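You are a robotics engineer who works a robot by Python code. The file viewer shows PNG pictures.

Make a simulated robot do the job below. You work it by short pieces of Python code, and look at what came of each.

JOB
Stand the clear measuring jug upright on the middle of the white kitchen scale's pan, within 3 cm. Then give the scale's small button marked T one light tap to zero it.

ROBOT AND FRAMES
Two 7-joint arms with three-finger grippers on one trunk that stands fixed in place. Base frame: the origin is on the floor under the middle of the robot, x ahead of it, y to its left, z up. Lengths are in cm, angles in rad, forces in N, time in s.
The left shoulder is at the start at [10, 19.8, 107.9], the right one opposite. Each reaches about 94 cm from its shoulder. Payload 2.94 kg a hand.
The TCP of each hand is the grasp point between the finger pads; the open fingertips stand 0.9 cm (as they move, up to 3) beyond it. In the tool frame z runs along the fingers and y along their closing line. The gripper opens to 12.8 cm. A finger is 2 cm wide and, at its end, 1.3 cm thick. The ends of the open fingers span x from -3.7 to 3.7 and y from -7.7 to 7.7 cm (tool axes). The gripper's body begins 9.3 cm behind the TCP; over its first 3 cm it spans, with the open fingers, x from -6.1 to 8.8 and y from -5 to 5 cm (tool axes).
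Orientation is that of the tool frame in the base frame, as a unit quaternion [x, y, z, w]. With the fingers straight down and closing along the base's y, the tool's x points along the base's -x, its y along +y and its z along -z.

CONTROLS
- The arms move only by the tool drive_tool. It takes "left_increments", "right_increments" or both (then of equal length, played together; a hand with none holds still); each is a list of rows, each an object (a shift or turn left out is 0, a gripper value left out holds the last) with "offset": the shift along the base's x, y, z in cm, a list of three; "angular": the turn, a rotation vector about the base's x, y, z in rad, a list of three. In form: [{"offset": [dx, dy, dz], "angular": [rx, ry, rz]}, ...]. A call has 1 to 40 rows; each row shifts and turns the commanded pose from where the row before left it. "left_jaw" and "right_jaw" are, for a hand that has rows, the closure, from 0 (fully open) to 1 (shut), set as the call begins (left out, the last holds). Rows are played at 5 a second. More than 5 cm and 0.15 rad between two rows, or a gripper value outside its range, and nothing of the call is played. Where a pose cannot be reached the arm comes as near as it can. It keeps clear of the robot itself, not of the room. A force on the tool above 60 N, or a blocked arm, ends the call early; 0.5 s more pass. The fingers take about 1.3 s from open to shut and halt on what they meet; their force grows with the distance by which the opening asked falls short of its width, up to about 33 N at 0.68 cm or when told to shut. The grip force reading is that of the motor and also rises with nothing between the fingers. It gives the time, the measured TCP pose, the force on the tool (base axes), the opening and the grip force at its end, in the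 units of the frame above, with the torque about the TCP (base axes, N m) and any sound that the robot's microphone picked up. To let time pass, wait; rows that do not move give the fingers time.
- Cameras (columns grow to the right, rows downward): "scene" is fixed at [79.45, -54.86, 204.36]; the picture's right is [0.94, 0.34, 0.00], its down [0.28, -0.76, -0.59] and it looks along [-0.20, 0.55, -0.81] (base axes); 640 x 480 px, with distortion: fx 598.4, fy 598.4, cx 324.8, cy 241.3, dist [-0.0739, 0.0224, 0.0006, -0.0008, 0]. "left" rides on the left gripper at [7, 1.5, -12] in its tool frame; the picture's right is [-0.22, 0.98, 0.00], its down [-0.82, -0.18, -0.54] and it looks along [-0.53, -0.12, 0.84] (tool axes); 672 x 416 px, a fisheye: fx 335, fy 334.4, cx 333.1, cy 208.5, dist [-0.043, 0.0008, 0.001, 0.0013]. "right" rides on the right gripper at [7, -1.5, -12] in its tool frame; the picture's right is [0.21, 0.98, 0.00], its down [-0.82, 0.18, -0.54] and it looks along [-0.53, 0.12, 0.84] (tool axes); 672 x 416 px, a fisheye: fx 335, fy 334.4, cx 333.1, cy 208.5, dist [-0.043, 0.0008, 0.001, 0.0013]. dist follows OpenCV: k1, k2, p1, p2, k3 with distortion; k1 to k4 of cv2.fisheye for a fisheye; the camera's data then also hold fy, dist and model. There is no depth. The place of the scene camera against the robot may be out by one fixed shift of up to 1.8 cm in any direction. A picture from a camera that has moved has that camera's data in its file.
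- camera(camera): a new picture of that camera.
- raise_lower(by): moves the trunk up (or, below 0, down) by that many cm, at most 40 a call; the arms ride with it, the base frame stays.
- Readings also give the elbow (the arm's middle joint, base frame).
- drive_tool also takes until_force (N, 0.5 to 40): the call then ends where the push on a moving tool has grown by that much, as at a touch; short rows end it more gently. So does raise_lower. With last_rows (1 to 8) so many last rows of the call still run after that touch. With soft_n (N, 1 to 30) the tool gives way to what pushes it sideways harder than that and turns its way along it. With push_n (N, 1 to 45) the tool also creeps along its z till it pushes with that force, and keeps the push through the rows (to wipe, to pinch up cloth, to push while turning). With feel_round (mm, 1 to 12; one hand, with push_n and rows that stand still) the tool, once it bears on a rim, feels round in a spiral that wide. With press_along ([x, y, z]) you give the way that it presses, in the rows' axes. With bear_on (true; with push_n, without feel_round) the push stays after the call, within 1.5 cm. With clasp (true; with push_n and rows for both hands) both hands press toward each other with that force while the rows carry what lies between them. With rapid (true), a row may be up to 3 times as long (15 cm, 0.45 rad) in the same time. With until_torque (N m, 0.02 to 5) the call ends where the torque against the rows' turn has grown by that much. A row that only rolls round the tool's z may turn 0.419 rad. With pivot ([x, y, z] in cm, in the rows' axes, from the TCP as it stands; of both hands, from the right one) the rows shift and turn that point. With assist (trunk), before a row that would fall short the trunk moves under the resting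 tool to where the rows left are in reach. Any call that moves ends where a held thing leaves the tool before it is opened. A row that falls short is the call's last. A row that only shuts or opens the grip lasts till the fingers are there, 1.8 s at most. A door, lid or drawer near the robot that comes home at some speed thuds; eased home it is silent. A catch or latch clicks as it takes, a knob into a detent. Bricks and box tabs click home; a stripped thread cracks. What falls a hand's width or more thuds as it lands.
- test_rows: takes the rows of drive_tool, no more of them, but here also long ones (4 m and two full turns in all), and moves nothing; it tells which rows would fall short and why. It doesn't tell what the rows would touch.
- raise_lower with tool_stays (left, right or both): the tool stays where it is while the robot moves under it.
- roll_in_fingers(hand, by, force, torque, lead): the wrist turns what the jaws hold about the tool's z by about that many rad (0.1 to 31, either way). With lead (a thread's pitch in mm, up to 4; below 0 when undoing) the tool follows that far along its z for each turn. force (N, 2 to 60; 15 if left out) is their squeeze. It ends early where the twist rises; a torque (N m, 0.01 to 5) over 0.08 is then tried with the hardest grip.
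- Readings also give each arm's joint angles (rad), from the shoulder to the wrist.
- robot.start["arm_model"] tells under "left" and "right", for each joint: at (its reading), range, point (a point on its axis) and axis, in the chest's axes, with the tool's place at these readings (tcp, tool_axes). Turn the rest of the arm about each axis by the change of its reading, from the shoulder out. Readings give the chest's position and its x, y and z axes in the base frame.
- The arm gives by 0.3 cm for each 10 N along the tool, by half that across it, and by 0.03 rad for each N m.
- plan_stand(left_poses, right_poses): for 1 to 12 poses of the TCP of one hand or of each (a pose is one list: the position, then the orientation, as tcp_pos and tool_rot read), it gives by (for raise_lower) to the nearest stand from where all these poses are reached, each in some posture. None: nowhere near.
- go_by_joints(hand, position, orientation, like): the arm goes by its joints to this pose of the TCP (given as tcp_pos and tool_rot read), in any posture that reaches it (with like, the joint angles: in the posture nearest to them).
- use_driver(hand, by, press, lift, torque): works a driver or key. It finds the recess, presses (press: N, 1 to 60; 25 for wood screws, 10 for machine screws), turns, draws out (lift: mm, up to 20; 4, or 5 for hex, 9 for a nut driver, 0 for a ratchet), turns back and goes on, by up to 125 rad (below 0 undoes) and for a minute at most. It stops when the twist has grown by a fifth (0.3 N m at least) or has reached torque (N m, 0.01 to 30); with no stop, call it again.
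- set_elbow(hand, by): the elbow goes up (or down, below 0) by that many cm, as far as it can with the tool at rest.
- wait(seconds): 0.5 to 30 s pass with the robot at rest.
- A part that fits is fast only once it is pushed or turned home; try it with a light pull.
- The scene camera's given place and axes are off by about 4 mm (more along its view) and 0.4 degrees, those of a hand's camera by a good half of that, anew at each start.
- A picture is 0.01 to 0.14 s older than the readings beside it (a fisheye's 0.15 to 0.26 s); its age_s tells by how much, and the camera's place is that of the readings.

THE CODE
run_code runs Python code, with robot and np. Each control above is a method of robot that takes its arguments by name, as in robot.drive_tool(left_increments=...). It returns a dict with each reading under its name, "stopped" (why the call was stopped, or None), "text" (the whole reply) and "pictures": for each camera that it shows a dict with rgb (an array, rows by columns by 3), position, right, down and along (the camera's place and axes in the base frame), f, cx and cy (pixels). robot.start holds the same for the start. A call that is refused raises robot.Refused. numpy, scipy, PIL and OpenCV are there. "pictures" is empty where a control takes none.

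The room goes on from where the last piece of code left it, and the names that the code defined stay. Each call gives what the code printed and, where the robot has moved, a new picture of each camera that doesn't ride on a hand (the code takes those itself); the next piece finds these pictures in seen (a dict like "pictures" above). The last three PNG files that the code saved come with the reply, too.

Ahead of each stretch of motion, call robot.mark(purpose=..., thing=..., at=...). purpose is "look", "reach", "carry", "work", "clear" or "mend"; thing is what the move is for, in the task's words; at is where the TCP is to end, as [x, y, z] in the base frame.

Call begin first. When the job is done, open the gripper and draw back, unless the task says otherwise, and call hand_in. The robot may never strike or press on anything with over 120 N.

Request:
begin()

```text
The code runs in /workdir/runs/start0.
clock: 0.0
left_tcp_pos: [43.1, 23.08, 126.54]
left_tool_rot: [0.0, 1.0, 0.0, 0.0]
left_force: [0.2, 1.0, 0.7]
left_ft_torque: [-0.01, 0.0, 0.0]
left_width: 12.81
left_grip_force: 0.1
left_joint angles: [0.485, 2.445, 0.78, 1.576, 2.471, -1.953, 0.733]
left_elbow: [19.17, 41.91, 135.72]
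right_tcp_pos: [33.34, -4.44, 125.71]
right_tool_rot: [0.0, 1.0, 0.0, 0.001]
right_force: [0.4, -0.4, -0.1]
right_ft_torque: [0.01, 0.02, 0.0]
right_width: 12.79
right_grip_force: 0.0
right_joint angles: [2.775, 1.087, -0.97, 1.888, -0.663, 2.011, -1.384]
right_elbow: [37.12, -33.96, 132.95]
trunk travel left (down, up): [-29.7, 25.1]
chest position: [7.3, -0.0, 109.42]
chest axes: [[0.822, -0.0002, -0.5695], [0.0002, 1.0, 0.0], [0.5695, -0.0001, 0.822]]
at 0 s; pictures: scene
```

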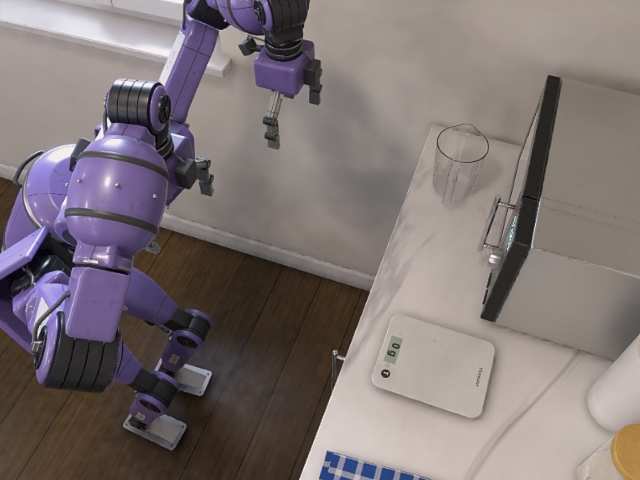

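```python
from PIL import Image
import cv2, json
print(robot.start.keys())
print(robot.start['arm_model'])
P={}
for c in ['scene','left','right']:
    r=robot.camera(camera=c)
    p=r['pictures'][c]; P[c]=p
    print(c,{k:v for k,v in p.items() if k!='rgb'})
    im=Image.fromarray(p['rgb'])
    im=im.resize((im.width*2,im.height*2),Image.LANCZOS)
    im.save(c+'0.png')
```

```text
dict_keys(['stopped', 'text', 'clock', 'left_tcp_pos', 'left_tool_rot', 'left_force', 'left_ft_torque', 'left_width', 'left_grip_force', 'left_joint angles', 'left_elbow', 'right_tcp_pos', 'right_tool_rot', 'right_force', 'right_ft_torque', 'right_width', 'right_grip_force', 'right_joint angles', 'right_elbow', 'trunk travel left (down, up)', 'chest position', 'chest axes', 'pictures', 'arm_model'])
{'left': {'at': [0.4845, 2.44486, 0.78069, 1.57551, 2.47121, -1.95233, 0.73356], 'range': [[-1.15192, 2.96706], [-0.40143, 2.56563], [-2.56563, 2.56563], [0.03491, 2.51327], [-2.86234, 2.86234], [-2.00713, 2.00713], [-3.00197, 3.00197]], 'point': [[2.0, 12.56, 0.0], [3.0, 19.78, 0.24], [0.24, 26.99, 7.96], [-5.1, 41.89, 28.18], [-2.07, 37.27, 37.92], [6.03, 23.09, 53.9], [9.16, 23.09, 49.38]], 'axis': [[0.0, -0.9553, -0.2955], [0.8849, -0.1377, 0.445], [0.2529, -0.6602, -0.7072], [0.9007, 0.4276, -0.0771], [-0.3545, 0.6205, -0.6995], [-0.5496, -0.7435, -0.381], [-0.5701, 0.0004, 0.8216]], 'slides': [False, False, False, False, False, False, False], 'tcp': [19.6, 23.08, 34.35], 'tool_axes': [[-0.8216, -0.0011, -0.5701], [-0.0007, 1.0, -0.001], [0.5701, -0.0004, -0.8216]]}, 'right': {'at': [2.77577, 1.08769, -0.97128, 1.8881, -0.66305, 2.00992, -1.38457], 'range': [[-1.15192, 2.96706], [-0.40143, 2.56563], [-2.56563, 2.56563], [0.03491, 2.51327], [-2.86234, 2.86234], [-2.00713, 2.00713], [-3.00197, 3.00197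]], 'point': [[2.0, -12.56, 0.0], [2.77, -18.63, 3.98], [5.53, -23.89, 13.14], [10.97, -33.75, 36.21], [7.32, -24.87, 41.96], [-1.38, -4.55, 47.77], [1.76, -4.55, 43.25]], 'axis': [[0.0, -0.9553, 0.2955], [0.9338, -0.1057, -0.3418], [0.2524, -0.4824, 0.8388], [-0.914, -0.4034, 0.0431], [-0.3805, 0.8893, 0.2539], [-0.807, -0.1852, -0.5608], [0.5706, 0.0005, -0.8212]], 'slides': [False, False, False, False, False, False, False], 'tcp': [12.2, -4.54, 28.22], 'tool_axes': [[-0.8212, 0.0, -0.5706], [-0.0003, 1.0, 0.0004], [0.5706, 0.0005, -0.8212]]}}
scene {'position': array([ 79.45, -54.86, 204.36]), 'right': array([0.9391, 0.3436, 0.    ]), 'down': array([ 0.2779, -0.7594, -0.5883]), 'along': array([-0.2022,  0.5525, -0.8086]), 'f': 598.4, 'cx': 324.8, 'cy': 241.3, 'fy': 598.4, 'dist': array([-0.0739,  0.0224,  0.0006, -0.0008,  0.    ]), 'model': 'radial', 'age_s': 0.113}
left {'position': array([ 36.11,  24.56, 138.42]), 'right': array([2.132e-01, 9.770e-01, 5.000e-04]), 'down': array([ 0.8211, -0.1794,  0.5419]), 'along': array([ 0.5296, -0.1151, -0.8404]), 'f': 335.0, 'cx': 333.1, 'cy': 208.5, 'fy': 334.4, 'dist': array([-0.043 ,  0.0008,  0.001 ,  0.0013]), 'model': 'fisheye', 'age_s': 0.195}
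right {'position': array([ 26.44,  -6.14, 137.76]), 'right': array([-2.151e-01,  9.765e-01, -1.000e-04]), 'down': array([0.8208, 0.1809, 0.5419]), 'along': array([ 0.5292,  0.1164, -0.8405]), 'f': 335.0, 'cx': 333.1, 'cy': 208.5, 'fy': 334.4, 'dist': array([-0.043 ,  0.0008,  0.001 ,  0.0013]), 'model': 'fisheye', 'age_s': 0.219}
at 0 s; pictures: scene0.png, left0.png, right0.png
```

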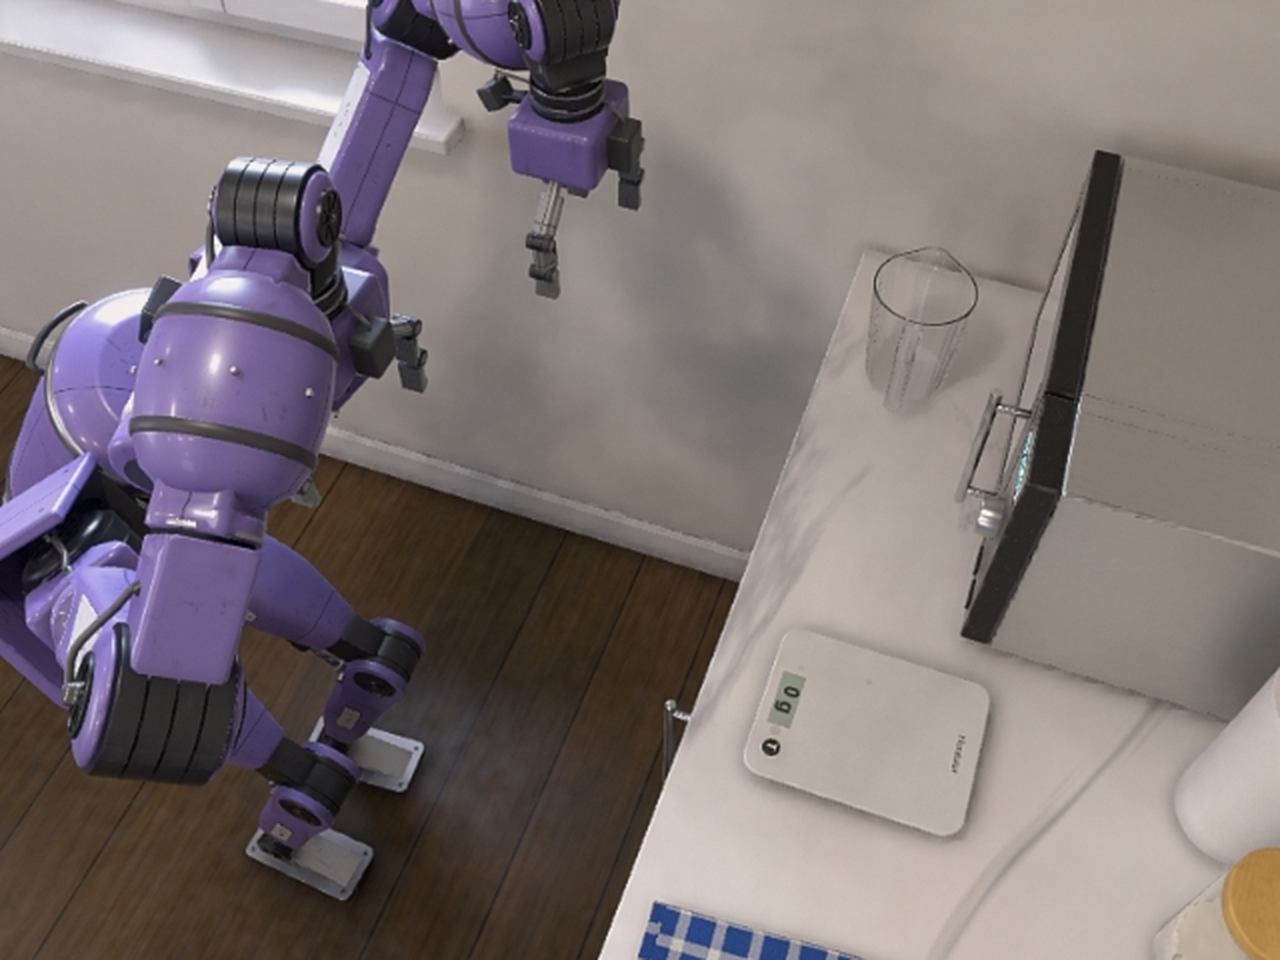

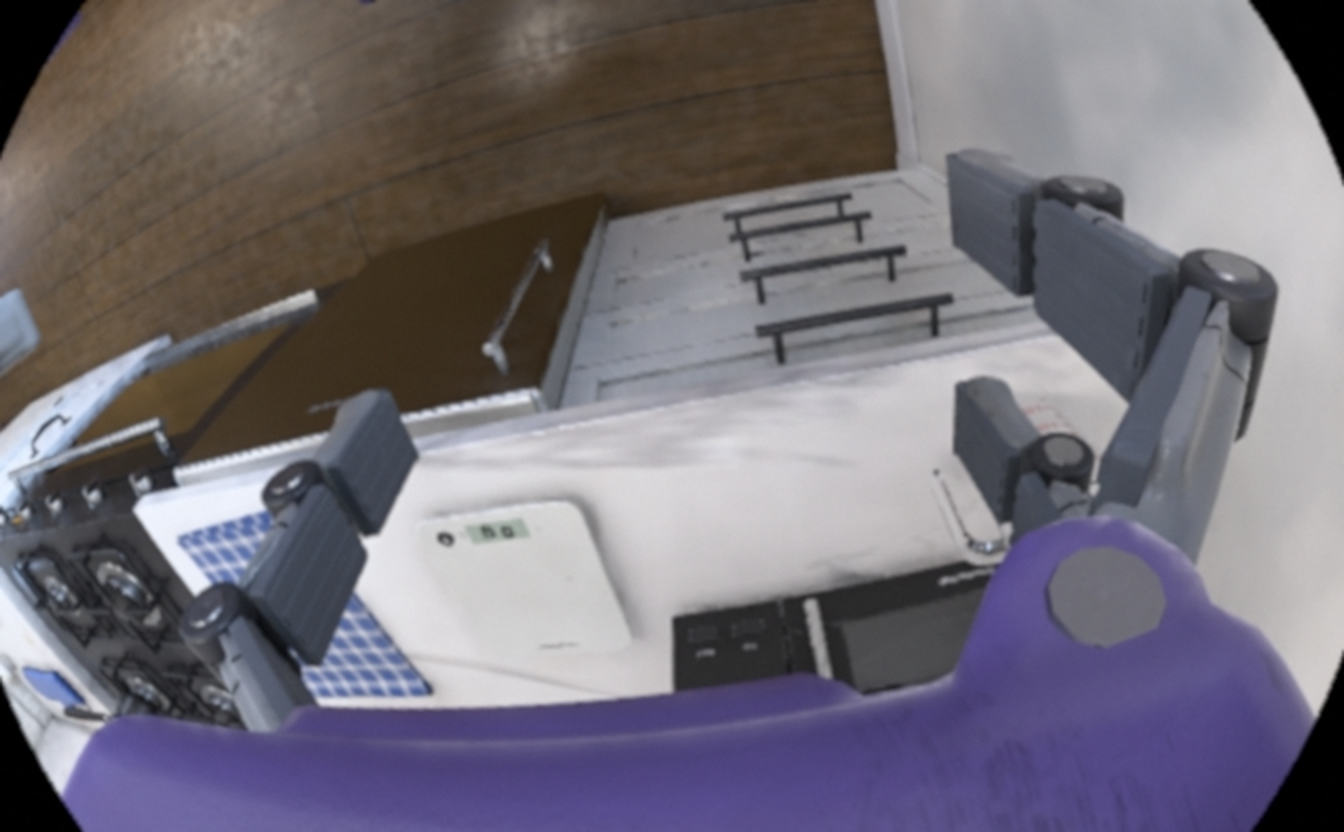

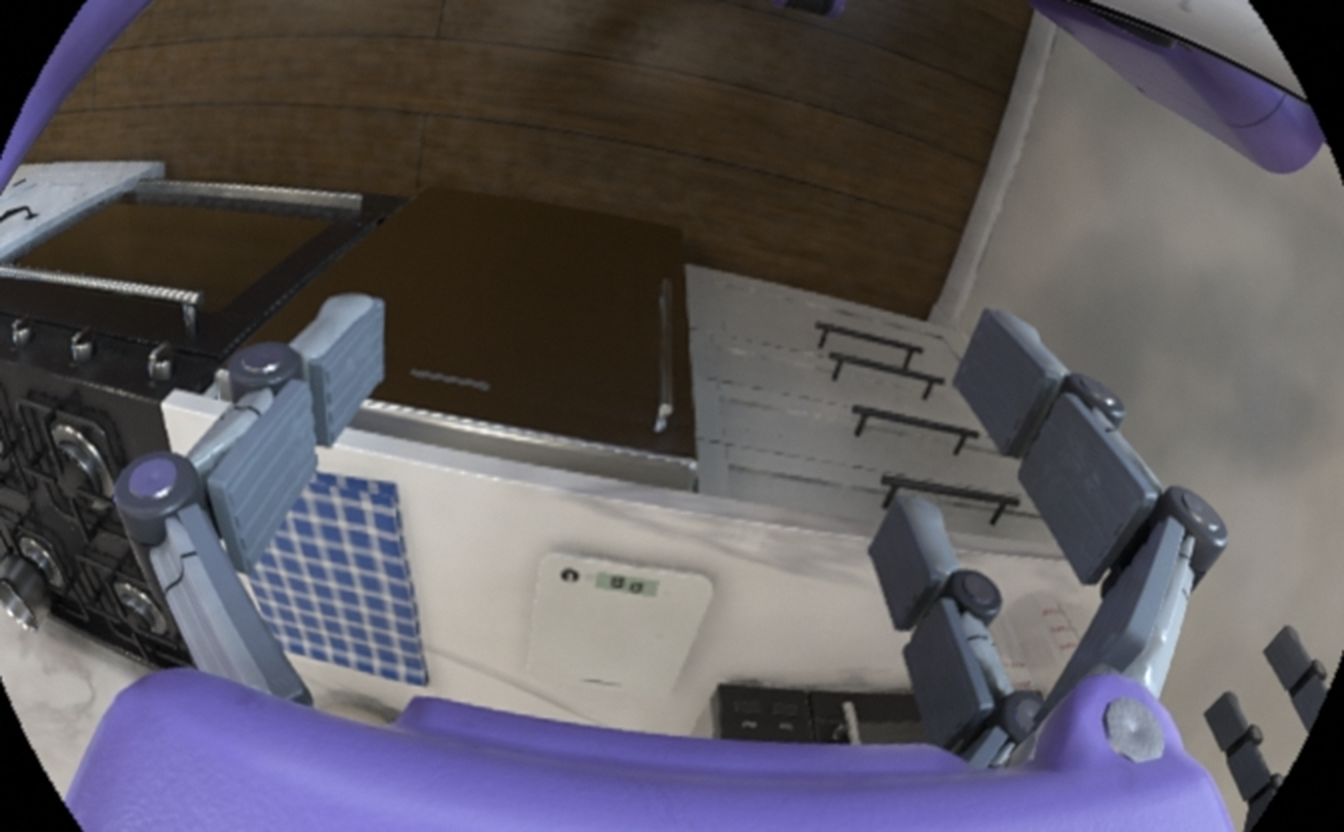

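```python
def ray(p,u,v):
    K=np.array([[p['f'],0,p['cx']],[0,p['fy'],p['cy']],[0,0,1.]])
    pt=np.array([[[u,v]]],dtype=np.float64)
    if p['model']=='fisheye':
        x,y=cv2.fisheye.undistortPoints(pt,K,np.array(p['dist'],float).reshape(4,1))[0,0]
    else:
        x,y=cv2.undistortPoints(pt,K,np.array(p['dist'],float))[0,0]
    d=x*np.array(p['right'])+y*np.array(p['down'])+np.array(p['along'])
    return np.array(p['position'],float),d/np.linalg.norm(d)
def proj(p,X):
    X=np.atleast_2d(np.array(X,float))-np.array(p['position'])
    c=np.stack([X@np.array(p['right']),X@np.array(p['down']),X@np.array(p['along'])],1)
    if p['model']=='fisheye':
        r=np.hypot(c[:,0],c[:,1]); th=np.arctan2(r,c[:,2]); k=p['dist']
        td=th*(1+k[0]*th**2+k[1]*th**4+k[2]*th**6+k[3]*th**8)
        s=td/np.maximum(r,1e-9)
        return np.stack([p['f']*c[:,0]*s+p['cx'],p['fy']*c[:,1]*s+p['cy']],1)
    K=np.array([[p['f'],0,p['cx']],[0,p['fy'],p['cy']],[0,0,1.]])
    return cv2.projectPoints(c,np.zeros(3),np.zeros(3),K,np.array(p['dist'],float))[0][:,0]
def onz(p,u,v,z):
    o,d=ray(p,u,v); return o+d*(z-o[2])/d[2]
def tri(obs):
    A=np.zeros((3,3));b=np.zeros(3);rs=[]
    for p,u,v in obs:
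        o,d=ray(p,u,v);M=np.eye(3)-np.outer(d,d);A+=M;b+=M@o;rs.append((o,M))
    X=np.linalg.solve(A,b)
    return X,[float(np.linalg.norm(M@(X-o))) for o,M in rs]
from PIL import ImageDraw
def crop(p,box,s,name,gain=None,pts=None,grid=10):
    a=p['rgb'][box[1]:box[3],box[0]:box[2]].astype(float)
    if gain:
        lo,hi=np.percentile(a,gain[0]),np.percentile(a,gain[1])
        a=np.clip((a-lo)/(hi-lo)*255,0,255)
    im=Image.fromarray(a.astype(np.uint8)).resize(((box[2]-box[0])*s,(box[3]-box[1])*s),Image.BICUBIC)
    d=ImageDraw.Draw(im)
    if grid:
        for u in range((box[0]//grid+1)*grid,box[2],grid):
            x=(u-box[0]+.5)*s; d.line([x,0,x,8],fill=(255,0,0)); d.text((x-8,9),str(u),fill=(255,0,0))
        for v in range((box[1]//grid+1)*grid,box[3],grid):
            y=(v-box[1]+.5)*s; d.line([0,y,8,y],fill=(255,0,0)); d.text((10,y-5),str(v),fill=(255,0,0))
    if pts is not None:
        for u,v in pts:
            x=(u-box[0]+.5)*s;y=(v-box[1]+.5)*s
            d.ellipse([x-1.5,y-1.5,x+1.5,y+1.5],fill=(0,255,0))
    im.save(name)
crop(P['scene'],(410,105,520,225),8,'a.png',gain=(1,99.9))
crop(P['scene'],(360,300,510,430),7,'b.png')
crop(P['right'],(245,260,375,370),8,'c.png')
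```

```text
at 0 s; pictures: a.png, b.png, c.png
```

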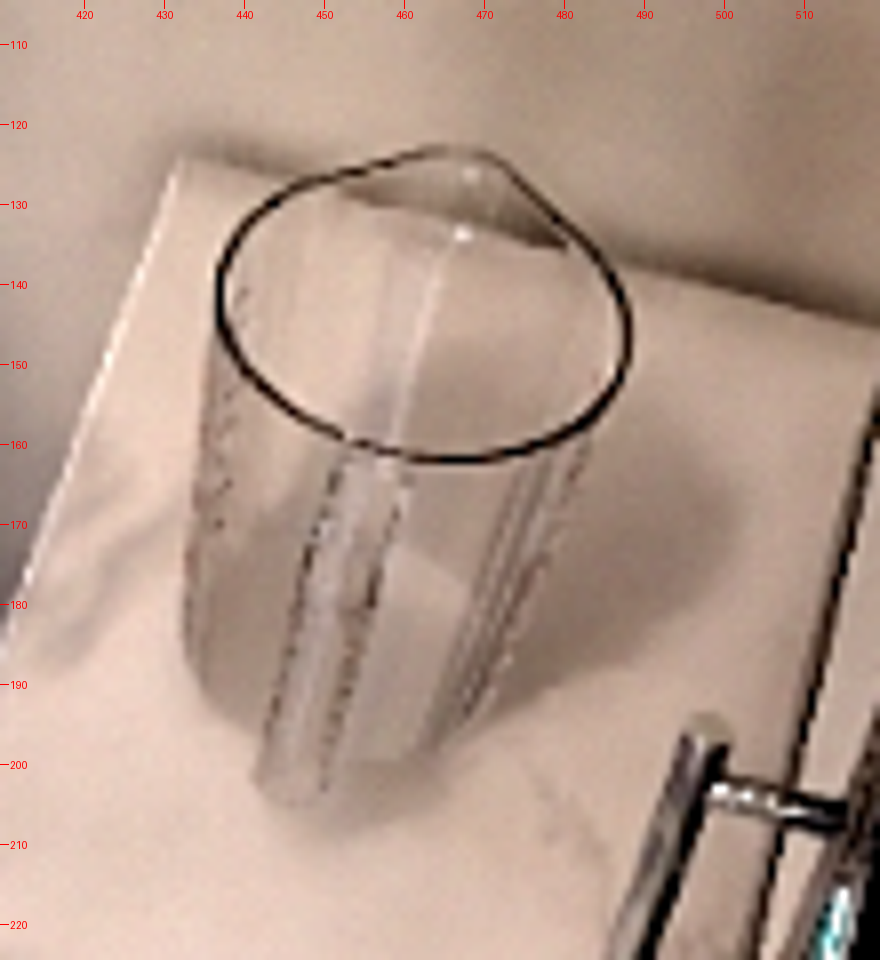

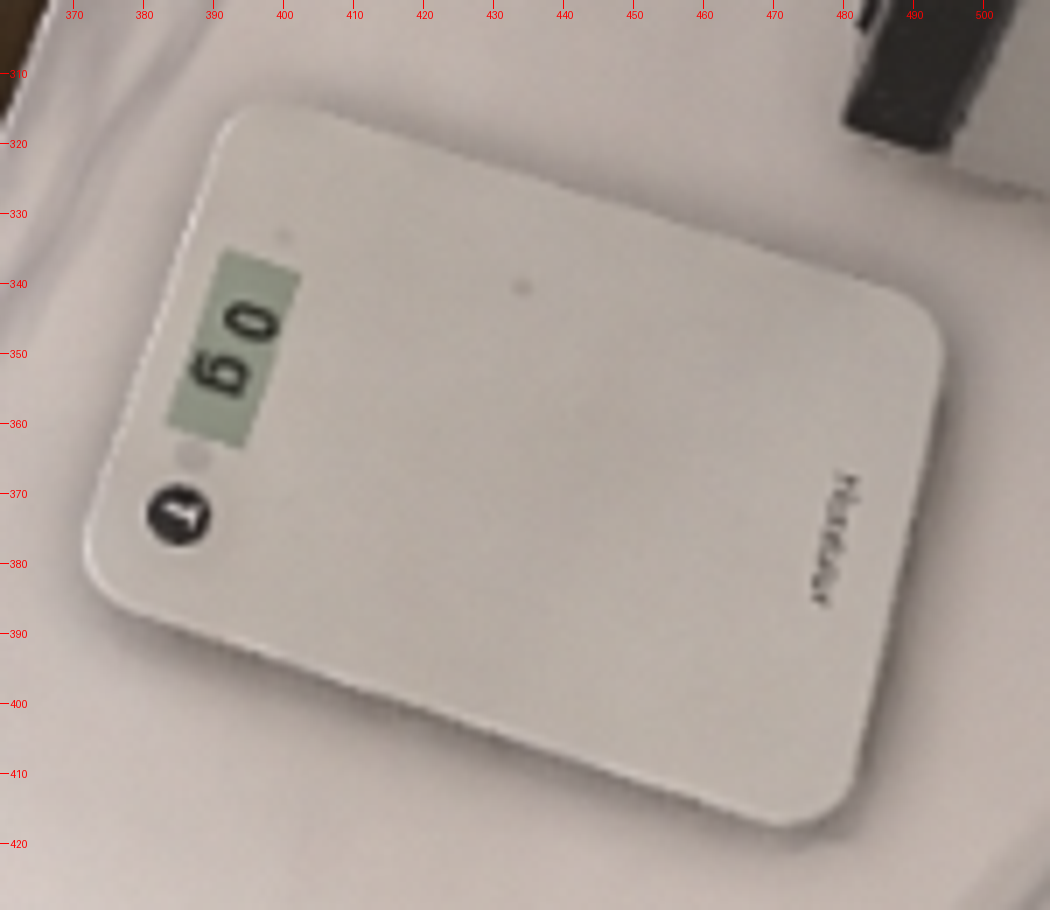

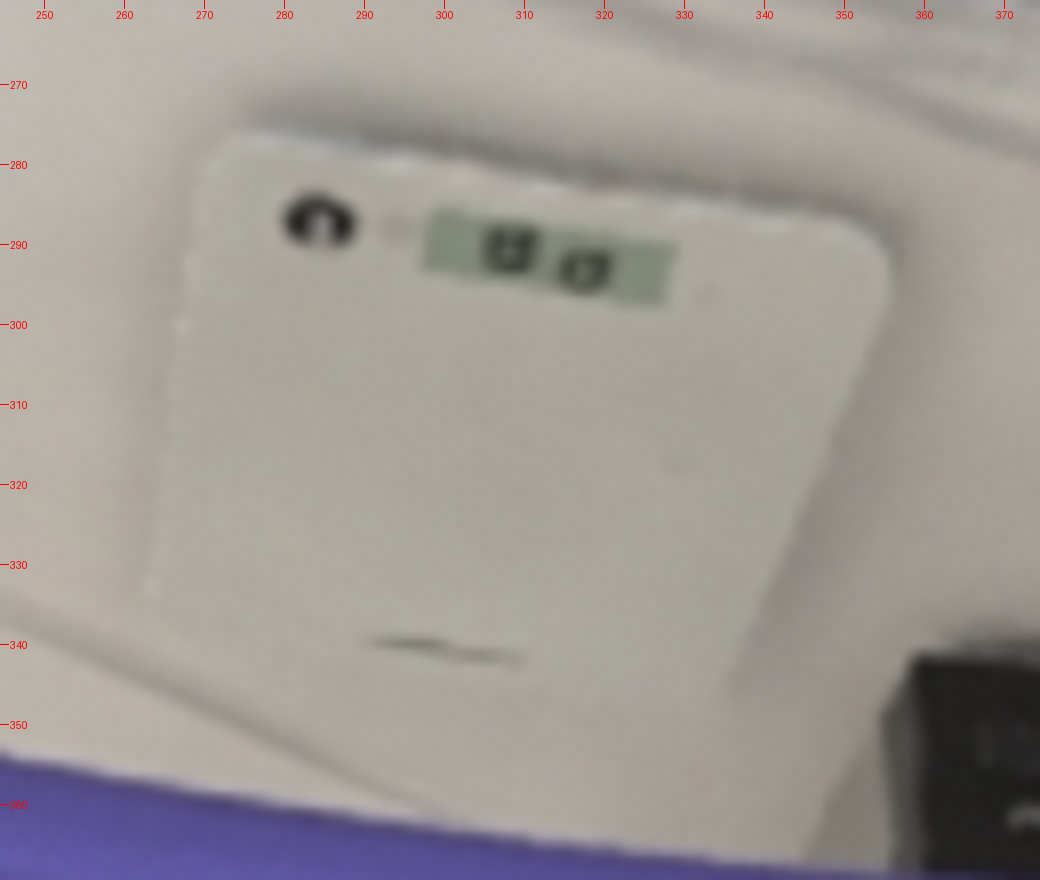

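```python
crop(P['left'],(200,235,350,350),7,'a.png')
crop(P['left'],(440,150,580,310),6,'b.png')
crop(P['right'],(460,260,580,380),8,'c.png')
```

```text
at 0 s; pictures: a.png, b.png, c.png
```

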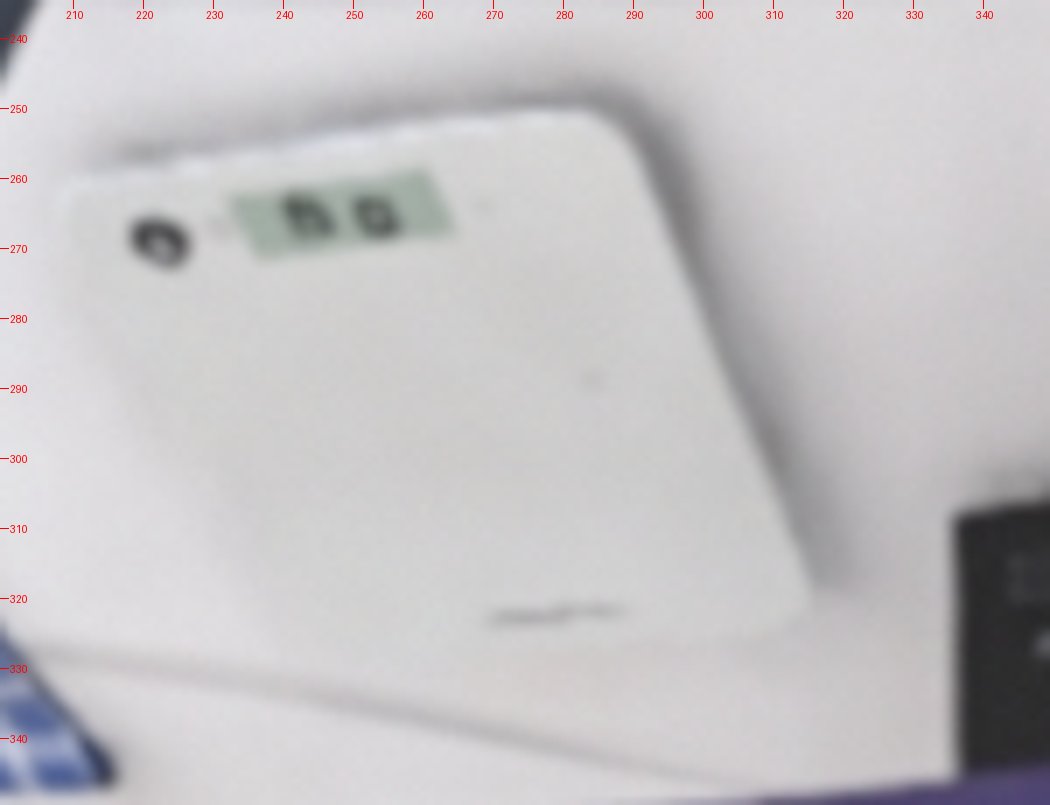

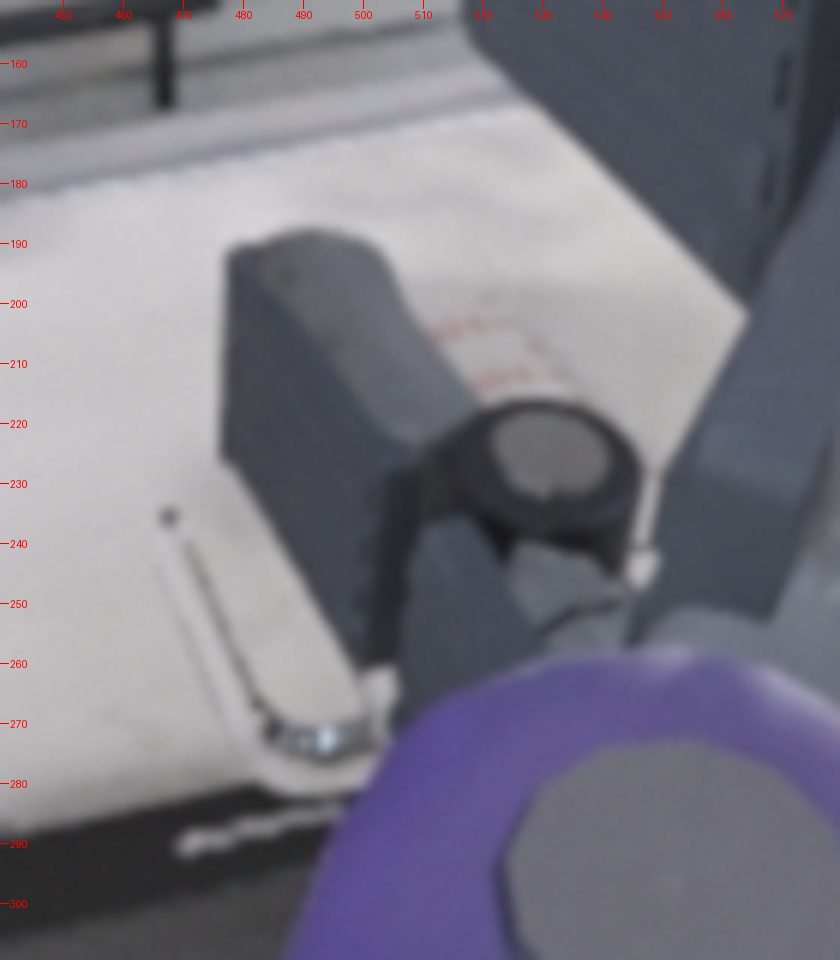

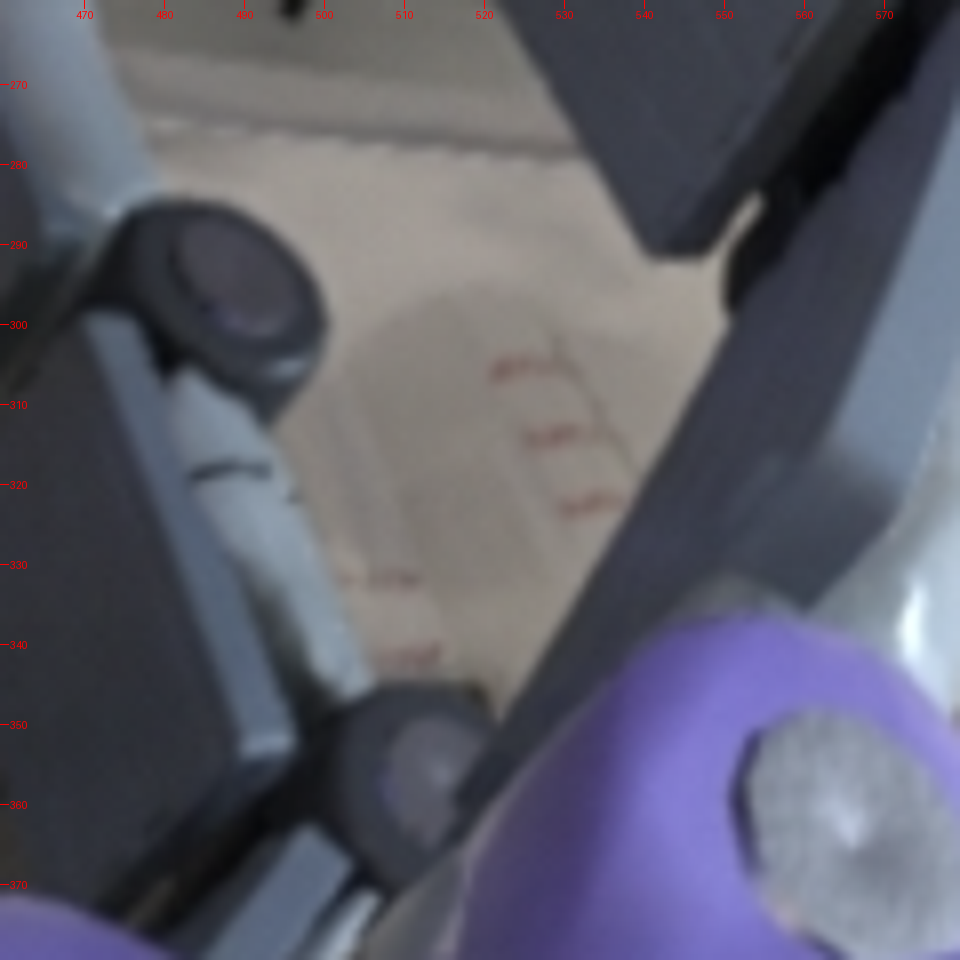

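```python
S,L,R=P['scene'],P['left'],P['right']
F={'T':((385,373.1),(222.2,269),(284.4,287.2)),
'spot':((433.9,340.5),(283.8,288.7),(329.4,317.4)),
'd1':((391.6,334.8),(260.6,258.6),(329.3,289.7)),
'd2':((402.5,338.5),(264.6,267.8),(327.5,298)),
'd3':((394,363.8),(236.2,271.8),(296.8,293)),
'd4':((382.8,360.2),(231.8,262.4),(298.5,285.2)),
'logo':((478.5,376.5),(279,322.3),(300,340.8)),
'mw':((480,317.5),(335.5,307.8),(358.3,341)),
}
for k,(s,l,r) in F.items():
    X,e=tri([(L,*l),(R,*r)]); X3,e3=tri([(S,*s),(L,*l),(R,*r)])
    print(k,X.round(2),np.round(e,2),X3.round(2),np.round(e3,2),'scene on z',onz(S,*s,X[2]).round(2))
```

```text
T [73.28 -5.24 93.89] [0.14 0.14] [73.85 -5.37 93.39] [0.2  0.32 0.15] scene on z [74.06 -5.52 93.89]
spot [80.57  5.03 93.74] [0.12 0.12] [81.26  5.01 93.21] [0.18 0.31 0.16] scene on z [81.42  4.81 93.74]
d1 [72.2   3.24 93.69] [0.11 0.11] [72.68  3.23 93.29] [0.2  0.29 0.1 ] scene on z [72.87  3.13 93.69]
d2 [74.28  3.33 94.  ] [0.13 0.13] [75.02  3.24 93.34] [0.19 0.34 0.23] scene on z [75.23  2.92 94.  ]
d3 [74.45 -2.7  93.82] [0.11 0.11] [74.99 -2.8  93.35] [0.16 0.28 0.14] scene on z [75.17 -2.97 93.82]
d4 [72.16 -2.68 93.74] [0.18 0.18] [72.65 -2.78 93.29] [0.15 0.31 0.18] scene on z [72.83 -2.94 93.74]
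logo [91.19  0.37 93.53] [0.15 0.15] [91.68  0.32 93.22] [0.11 0.24 0.14] scene on z [91.74  0.23 93.53]
mw [88.79 13.59 93.24] [0.1 0.1] [89.24 13.67 92.96] [0.16 0.23 0.07] scene on z [89.33 13.64 93.24]
at 0 s; pictures: none, as the robot has not moved
```

```python
zs=93.4
# scale edges in scene
E={'front':[(388.5,324),(373,369.5)],'far':[(407,315.7),(485,340.5)],'back':[(494,356),(482.3,407)],'near':[(381,388),(465,416.3)]}
for k,v in E.items(): print(k,[onz(S,*q,zs).round(2) for q in v])
# towel corner
print('towel',tri([(S,326.5,451),(R,197.5,241)]))
print('towel2',tri([(L,216,346.5),(R,214,342)]))
for zc in [91,91.5,92]:
    print(zc,'corner',onz(S,432,124,zc).round(1),'wall',onz(S,520,146,zc).round(1),'edge',onz(S,300,478,zc).round(1),onz(L,440,182,zc).round(1),onz(L,520,168,zc).round(1),onz(R,500,277,zc).round(1))
rim=[(436.8,141),(438.3,135),(443.5,129.8),(448,127.5),(438,147),(441.5,152.3),(447,156.5),(453,159.3),(460,161.4),(467,162),(475,160.8),(482,157.8),(486.5,152.5),(488.2,146),(486.7,140),(483,135.3)]
def circ(X):
    A=np.c_[2*X[:,0],2*X[:,1],np.ones(len(X))];b=(X[:,:2]**2).sum(1)
    s=np.linalg.lstsq(A,b,rcond=None)[0];r=np.sqrt(s[2]+s[0]**2+s[1]**2)
    return s[:2].round(2),round(r,2),np.std(np.hypot(X[:,0]-s[0],X[:,1]-s[1])-r).round(3)
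for z in [102,104,106,108,110]:
    print(z,circ(np.array([onz(S,*q,z) for q in rim])),onz(S,467,123,z).round(1))
base=[(432.5,184),(434.5,190),(440,195.5),(455,200),(461,199),(467,195),(471,189)]
print(circ(np.array([onz(S,*q,91.5) for q in base])))
print('handle low',tri([(S,446,203),(L,466,236)]))
print('handle top',tri([(S,454,171),(L,487,277)]))
# microwave
print(tri([(S,497.5,196.5),(L,411,336)]))
for q in [(480,317.5)]: print(onz(S,*q,93))
for z in [115,118,120,122,125]: print(z,onz(S,523,197,z).round(1),onz(S,548,75,z).round(1))
```

```text
front [array([71.53,  5.48, 93.4 ]), array([71.56, -5.38, 93.4 ])]
far [array([74.64,  8.7 , 93.4 ]), array([91.39,  8.57, 93.4 ])]
back [array([93.82,  5.75, 93.4 ]), array([93.76, -5.66, 93.4 ])]
near [array([74.21, -8.56, 93.4 ]), array([91. , -8.6, 93.4])]
towel (array([ 68.21965136, -23.16871495,  91.47085939]), [0.021295720084567926, 0.02129572008456863])
towel2 (array([100.11412832, -20.57840542,  92.98786259]), [0.04573021991453247, 0.045730219914530114])
91 corner [65.1 70.2 91. ] wall [89.4 70.3 91. ] edge [ 65.3 -29.4  91. ] [64.7 36.6 91. ] [64.7 52.2 91. ] [65.5 40.  91. ]
91.5 corner [65.2 69.7 91.5] wall [89.4 69.7 91.5] edge [ 65.4 -29.5  91.5] [64.4 36.5 91.5] [64.4 51.9 91.5] [65.1 39.5 91.5]
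92 corner [65.2 69.1 92. ] wall [89.3 69.2 92. ] edge [ 65.4 -29.6  92. ] [64.1 36.4 92. ] [64.1 51.7 92. ] [64.7 39.  92. ]
102 (array([75.06, 54.06]), np.float64(6.2), np.float64(0.035)) [ 74.6  61.5 102. ]
104 (array([75.14, 51.93]), np.float64(6.08), np.float64(0.034)) [ 74.7  59.3 104. ]
106 (array([75.23, 49.8 ]), np.float64(5.96), np.float64(0.033)) [ 74.8  57.  106. ]
108 (array([75.31, 47.68]), np.float64(5.84), np.float64(0.033)) [ 74.9  54.7 108. ]
110 (array([75.4 , 45.55]), np.float64(5.72), np.float64(0.032)) [ 75.   52.4 110. ]
(array([75.21, 49.64]), np.float64(4.82), np.float64(0.055))
handle low (array([75.14746524, 40.71166397, 94.08645024]), [0.3694310332531448, 0.3694310332531194])
handle top (array([ 75.13267432,  40.98922773, 104.89654172]), [0.4525467462898345, 0.4525467462898221])
(array([ 84.28924366,  29.57682978, 109.09860578]), [3.2024545705772667, 3.2024545705772494])
[89.34993658 13.78895502 93.        ]
115 [ 90.1  29.8 115. ] [ 90.  70. 115.]
118 [ 89.7  26.9 118. ] [ 89.6  65.8 118. ]
120 [ 89.5  25.  120. ] [ 89.4  63.  120. ]
122 [ 89.2  23.1 122. ] [ 89.1  60.2 122. ]
125 [ 88.9  20.3 125. ] [ 88.8  56.  125. ]
at 0 s; pictures: none, as the robot has not moved
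```

```python
from scipy.spatial.transform import Rotation as Rot
st=robot.start
def totool(X,r,h='left'):
    return Rot.from_quat(r[h+'_tool_rot']).inv().apply(np.array(X)-np.array(r[h+'_tcp_pos']))
def finger(p,r,u,v,y,h='left'):
    o,d=ray(p,u,v);o2=totool(o,r,h);d2=Rot.from_quat(r[h+'_tool_rot']).inv().apply(d)
    return (o2+d2*(y-o2[1])/d2[1]).round(2)
for q,y in [((388,392),-6.4),((418,456),-6.4),((378,532),-6.4),((947,155),6.4),((952,243),6.4),((1018,293),6.4),((1022,198),6.4),((955,383),6.4),((952,450),6.4),((1001,521),6.4),((1008,460),6.4)]:
    print(q,finger(L,st,q[0]/2,q[1]/2,y))
print(proj(S,[L['position'],st['left_tcp_pos']])*2)
def ori(yaw,pitch,roll=0):
    # roll 0: camera (tool x) on top; pitch down positive; degrees
    B=Rot.from_matrix(np.array([[0,0,1],[0,-1,0],[1,0,0]]).T)
    return Rot.from_euler('z',yaw,degrees=True)*Rot.from_euler('y',pitch,degrees=True)*B*Rot.from_euler('z',roll,degrees=True)
print(ori(0,90,180).as_quat())
for nm,pos,o in [('A0',[74.5,40.5,100],ori(0,0)),('A20',[74.5,40.5,100],ori(0,20)),('A20place',[82,-9,102],ori(0,20)),('A20place-20',[79.5,-8.6,102],ori(-20,20)),('B',[75,49.7,100],ori(0,30,180)),('Bplace',[83,0,102],ori(-10,30,180)),('C',[75,40,100],ori(90,30)),('C180',[75,40,100],ori(90,40,180))]:
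    print(nm,robot.plan_stand(left_poses=[list(pos)+list(o.as_quat())])['text'])
```

```text
(388, 392) [ 1.15 -6.4   0.64]
(418, 456) [-0.71 -6.4   0.63]
(378, 532) [-0.59 -6.4  -2.28]
(947, 155) [4.02 6.4  0.37]
(952, 243) [2.12 6.4  0.44]
(1018, 293) [ 2.29  6.4  -2.6 ]
(1022, 198) [ 3.99  6.4  -2.77]
(955, 383) [-1.25  6.4   0.39]
(952, 450) [-3.2   6.4   0.45]
(1001, 521) [-2.75  6.4  -2.7 ]
(1008, 460) [-1.18  6.4  -2.65]
[[499.28997878 106.81152414]
 [572.15543706 235.28986797]]
[ 6.12323400e-17 -1.00000000e+00  6.79815537e-33 -1.11022302e-16]
A0 by: 0.0
A20 by: 0.0
A20place by: 0.0
A20place-20 by: 0.0
B by: 0.0
Bplace by: 0.0
C by: None
C180 by: 10.0
at 0 s; pictures: scene
```

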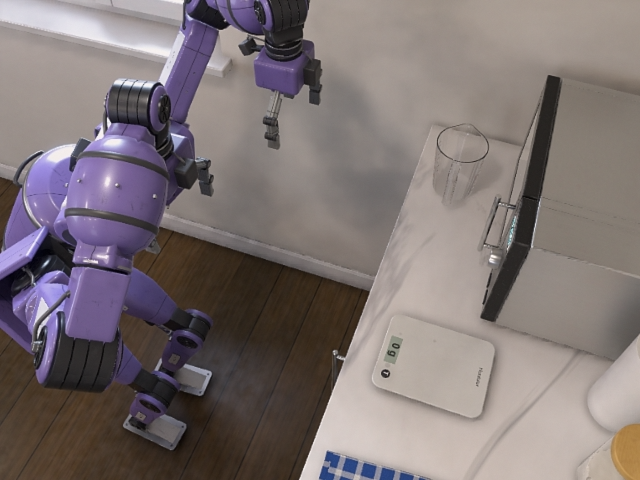

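```python
def onax(p,u,v,ax,val):
    o,d=ray(p,u,v); return o+d*(val-o[ax])/d[ax]
for q in [(467.5,235.5),(463,238),(471,241),(476,254),(470,256),(483,267),(478,272),(486,272),(494,272),(493,276),(484,280),(492,282),(500,280),(503,265)]:
    print(q,onax(L,*q,0,74.0).round(1),onax(L,*q,0,75.8).round(1))
for q in [(610,130),(610,165),(630,172),(642,150),(640,120)]:
    print(q,[totool(onax(S,q[0]/2,q[1]/2,1,y),st).round(1) for y in (21,25)])
for q in [(510,125),(511,170),(592,192),(597,145)]:
    print(q,[totool(onax(S,q[0]/2,q[1]/2,1,y),st).round(1) for y in (18.3,)])
# microwave handle bar & knob
print(tri([(S,480.5,249),(L,405.5,301)]))
print(tri([(S,480.5,249),(R,424,353)]))
print(tri([(L,405.5,301),(R,424,353)]))
crop(S,(230,0,340,160),6,'a.png')
crop(S,(465,60,640,340),4,'b.png',grid=20)
crop(L,(450,215,520,295),12,'c.png',gain=(40,99.9))
```

```text
(467.5, 235.5) [74.  40.3 95. ] [75.8 41.1 92.9]
(463, 238) [74.  39.4 95.4] [75.8 40.1 93.3]
(471, 241) [74.  40.5 96.6] [75.8 41.2 94.6]
(476, 254) [ 74.   40.2 100. ] [75.8 41.  98.1]
(470, 256) [ 74.   39.1 100.1] [75.8 39.8 98.3]
(483, 267) [ 74.   40.4 103.2] [ 75.8  41.1 101.5]
(478, 272) [ 74.   39.2 104. ] [ 75.8  39.9 102.4]
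(486, 272) [ 74.   40.5 104.4] [ 75.8  41.2 102.8]
(494, 272) [ 74.   41.7 104.8] [ 75.8  42.5 103.2]
(493, 276) [ 74.   41.3 105.6] [ 75.8  42.1 104. ]
(484, 280) [ 74.   39.6 105.9] [ 75.8  40.3 104.4]
(492, 282) [ 74.   40.7 106.7] [ 75.8  41.4 105.2]
(500, 280) [ 74.   42.  106.7] [ 75.8  42.9 105.2]
(503, 265) [ 74.   43.7 103.8] [ 75.8  44.6 102.2]
(610, 130) [array([ -5.1,  -2.1, -15.1]), array([ -3.4,   1.9, -11.7])]
(610, 165) [array([ -5. ,  -2.1, -11.4]), array([-3.3,  1.9, -7.9])]
(630, 172) [array([ -6.8,  -2.1, -11.1]), array([-5.3,  1.9, -7.6])]
(642, 150) [array([ -7.9,  -2.1, -13.8]), array([ -6.4,   1.9, -10.4])]
(640, 120) [array([ -7.8,  -2.1, -16.8]), array([ -6.3,   1.9, -13.5])]
(510, 125) [array([  2.8,  -4.8, -15.5])]
(511, 170) [array([  3.2,  -4.8, -10.6])]
(592, 192) [array([ -4.4,  -4.8, -10.4])]
(597, 145) [array([ -5. ,  -4.8, -15.5])]
(array([85.54965299, 27.97572114, 97.2200928 ]), [0.18069419411244342, 0.1806941941124443])
(array([85.60401013, 28.03124696, 97.69176481]), [0.16984476578244637, 0.16984476578244773])
(array([84.56514086, 27.71918287, 98.19698981]), [0.25291226906403935, 0.25291226906406783])
at 0 s; pictures: a.png, b.png, c.png
```

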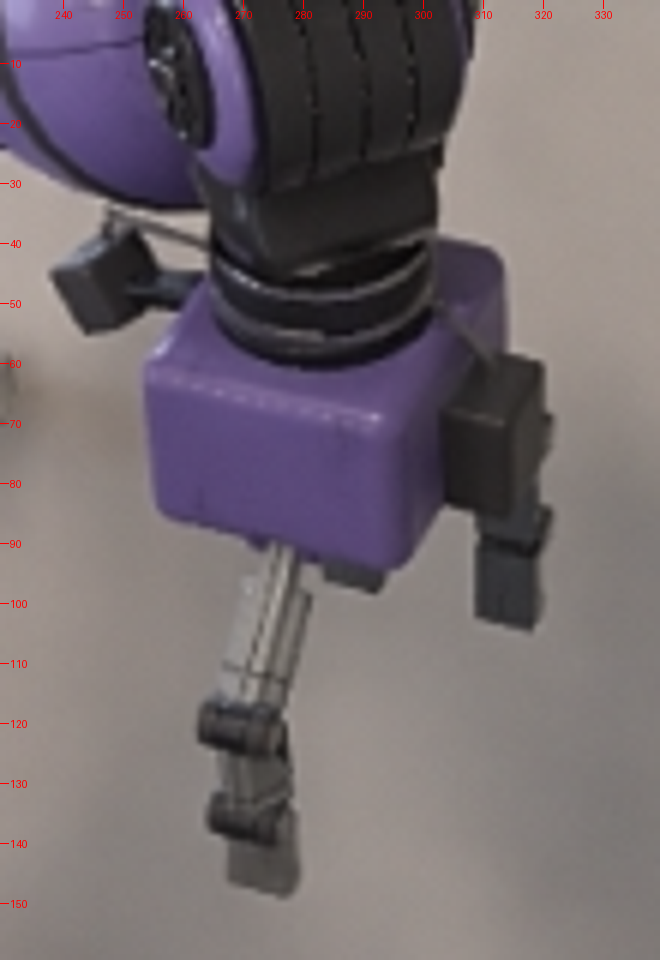

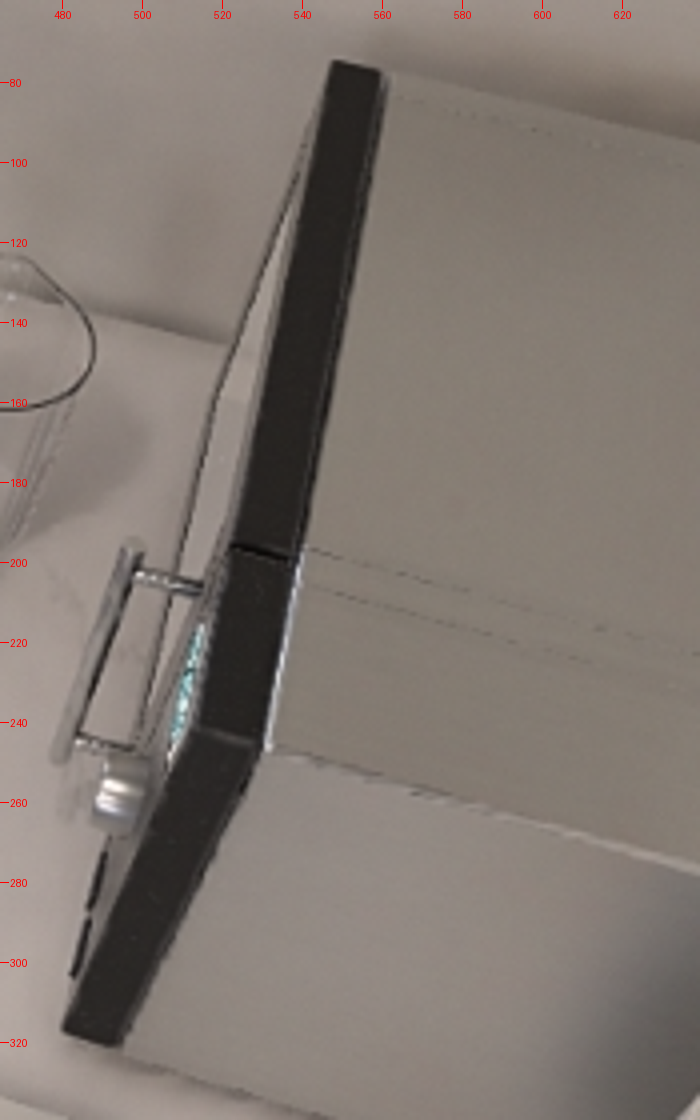

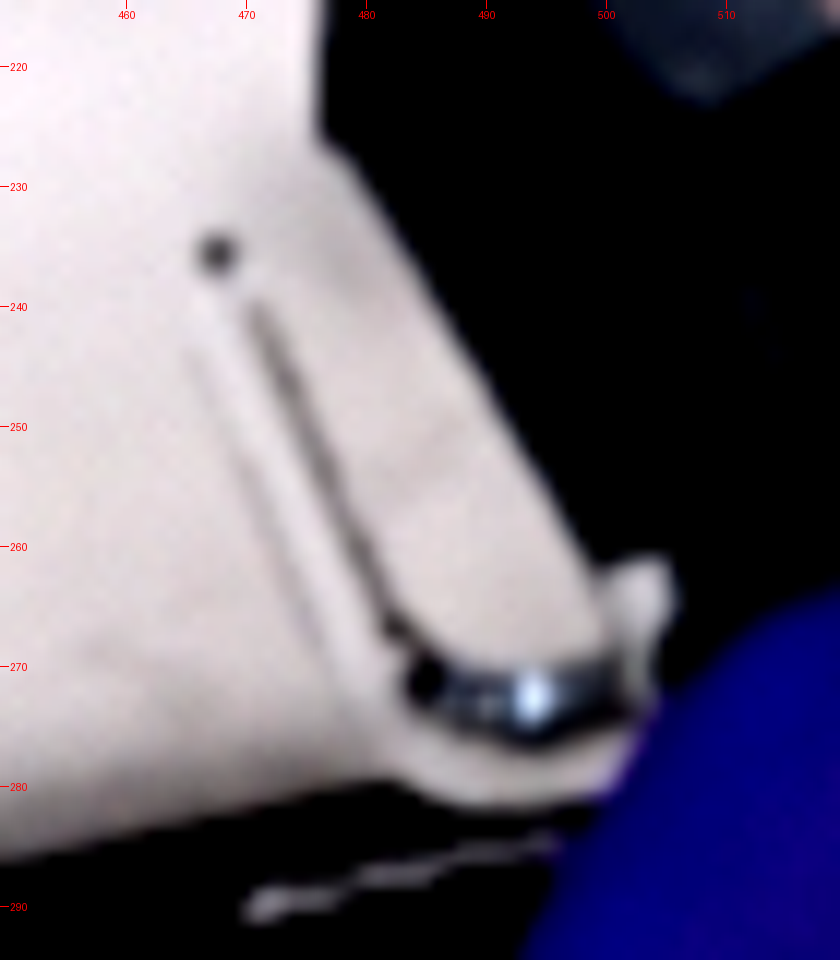

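```python
from scipy.spatial.transform import Slerp
from scipy.interpolate import PchipInterpolator
cur=robot.start
def pose(r=None,h='left'):
    r=r or cur
    return np.array(r[h+'_tcp_pos'],float),Rot.from_quat(r[h+'_tool_rot'])
def path(wps,start=None,vmax=3.5,wmax=0.11,nmin=3):
    p0,r0=start or pose()
    ps=np.array([p0]+[np.array(w[0],float) for w in wps]); rs=[r0]+[w[1] for w in wps]
    c=[0]
    for i in range(1,len(ps)):
        c.append(c[-1]+max(np.linalg.norm(ps[i]-ps[i-1])/vmax,(rs[i]*rs[i-1].inv()).magnitude()/wmax,1e-3))
    c=np.array(c); n=max(nmin,int(np.ceil(c[-1]))+3)
    v=np.ones(n); k=min(3,n//2)
    for i in range(k): v[i]=v[-1-i]=(i+1)/(k+1)
    s=np.clip(np.r_[0,np.cumsum(v)]/v.sum()*c[-1],0,c[-1])
    PP=PchipInterpolator(c,ps)(s); RR=Slerp(c,Rot.concatenate(rs))(s)
    return [{'offset':(PP[i+1]-PP[i]).tolist(),'angular':(RR[i+1]*RR[i].inv()).as_rotvec().tolist()} for i in range(n)]
def longrows(wps,start=None):
    p,r=start or pose(); out=[]
    for q,o in wps:
        q=np.array(q,float); out.append({'offset':(q-p).tolist(),'angular':(o*r.inv()).as_rotvec().tolist()}); p,r=q,o
    return out
G=ori(0,20,180)
zt=G.apply([0,0,1])
hc=np.array([75.0,40.1,99.0])
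gp=hc-1.2*zt
pre=gp-11*zt
print(gp,pre)
W=[(pre,G),(gp,G),(gp+[-1,-2,6],G),([72,5,105.5],G),([82,-9.6,104],G),([82,-9.6,101.3],G),([72,-9.6,104],G),([75,-5.3,102],ori(0,55,180)),([75,-5.3,98],ori(0,55,180)),([60,0,110],ori(0,55,180))]
print(robot.test_rows(left_increments=longrows(W))['text'])
rows=path([([55,36.5,110],ori(0,42,180)),(pre,G)])
print(len(rows),robot.test_rows(left_increments=rows))
```

```text
[73.87236886 40.1        99.41042417] [ 63.53575003  40.1        103.17264575]
left hand would fall short: row 5, 8, 9, 10 (row 5: the arm would meet the robot's body; short by 7.6 cm and 0.0 rad; the last pose is in reach with the trunk moved by 15.0 cm; with assist the robot looks for a place from which the rows are in reach)
15 {'stopped': None, 'text': 'every row is in reach', 'every row is in reach': '', 'pictures': {}}
at 0 s; pictures: scene
```

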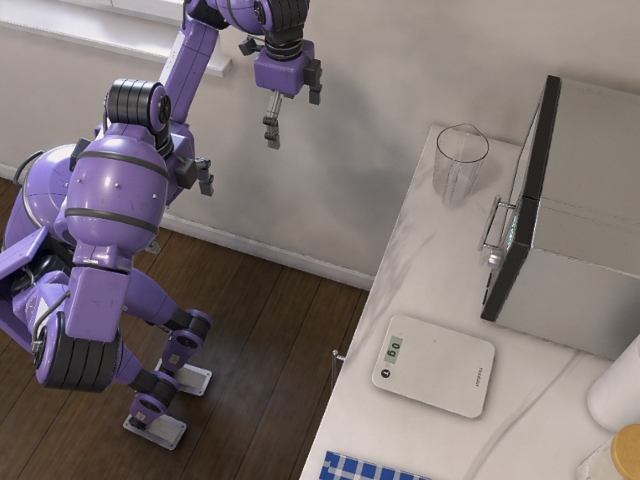

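```python
jc=np.array([75.0,49.7,91.5])
def place(yaw,dz=0,c=(83,0,93.4)):
    Rz=Rot.from_euler('z',yaw,degrees=True)
    return np.array(c)+Rz.apply(gp-jc)+[0,0,dz],Rz*G
for yaw in [0,-15,-25,-35]:
    pp,oo=place(yaw)
    W=[([55,36.5,110],ori(0,42,180)),(pre,G),(gp,G),(gp+[-1,-2,6],G),([72,20,105.5],G),([72,0,105.5],ori(yaw*.7,20,180)),place(yaw,3),(pp,oo),(pp-8*oo.apply([0,0,1]),oo),([74,-6,102],ori(yaw,50,180)),([74,-6,98],ori(yaw,50,180))]
    print(yaw,pp.round(1),robot.test_rows(left_increments=longrows(W))['text'])
for yaw in [0,15,30]:
  for pit in [45,60]:
    W=[([62,-18,112],ori(yaw,pit,180)),([74,-5,103],ori(yaw,pit,180)),([74,-5,97.5],ori(yaw,pit,180))]
    print('R',yaw,pit,robot.test_rows(right_increments=longrows(W,pose(h='right')))['text'])
```

```text
0 [ 81.9  -9.6 101.3] left hand would fall short: row 7, 10, 11 (row 7: the arm would meet the robot's body; short by 6.7 cm and 0.0 rad; the last pose is in reach with the trunk moved by 5.0 cm; with assist the robot looks for a place from which the rows are in reach)
-15 [ 79.4  -9.  101.3] left hand would fall short: row 10, 11 (row 10: the arm would meet the robot's body; short by 1.5 cm and 0.279 rad; another posture of the arm reaches the last pose; with assist the robot looks for a place from which the rows are in reach)
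-25 [ 77.9  -8.2 101.3] left hand would fall short: row 10 (row 10: the arm would meet the robot's body; short by 2.3 cm and 0.332 rad; another posture of the arm reaches the last pose; with assist the robot looks for a place from which the rows are in reach)
-35 [ 76.6  -7.2 101.3] left hand would fall short: row 10 (row 10: the arm would meet the robot's body; short by 3.1 cm and 0.314 rad; another posture of the arm reaches the last pose; with assist the robot looks for a place from which the rows are in reach)
R 0 45 every row is in reach
R 0 60 every row is in reach
R 15 45 every row is in reach
R 15 60 every row is in reach
R 30 45 every row is in reach
R 30 60 every row is in reach
at 0 s; pictures: scene
```

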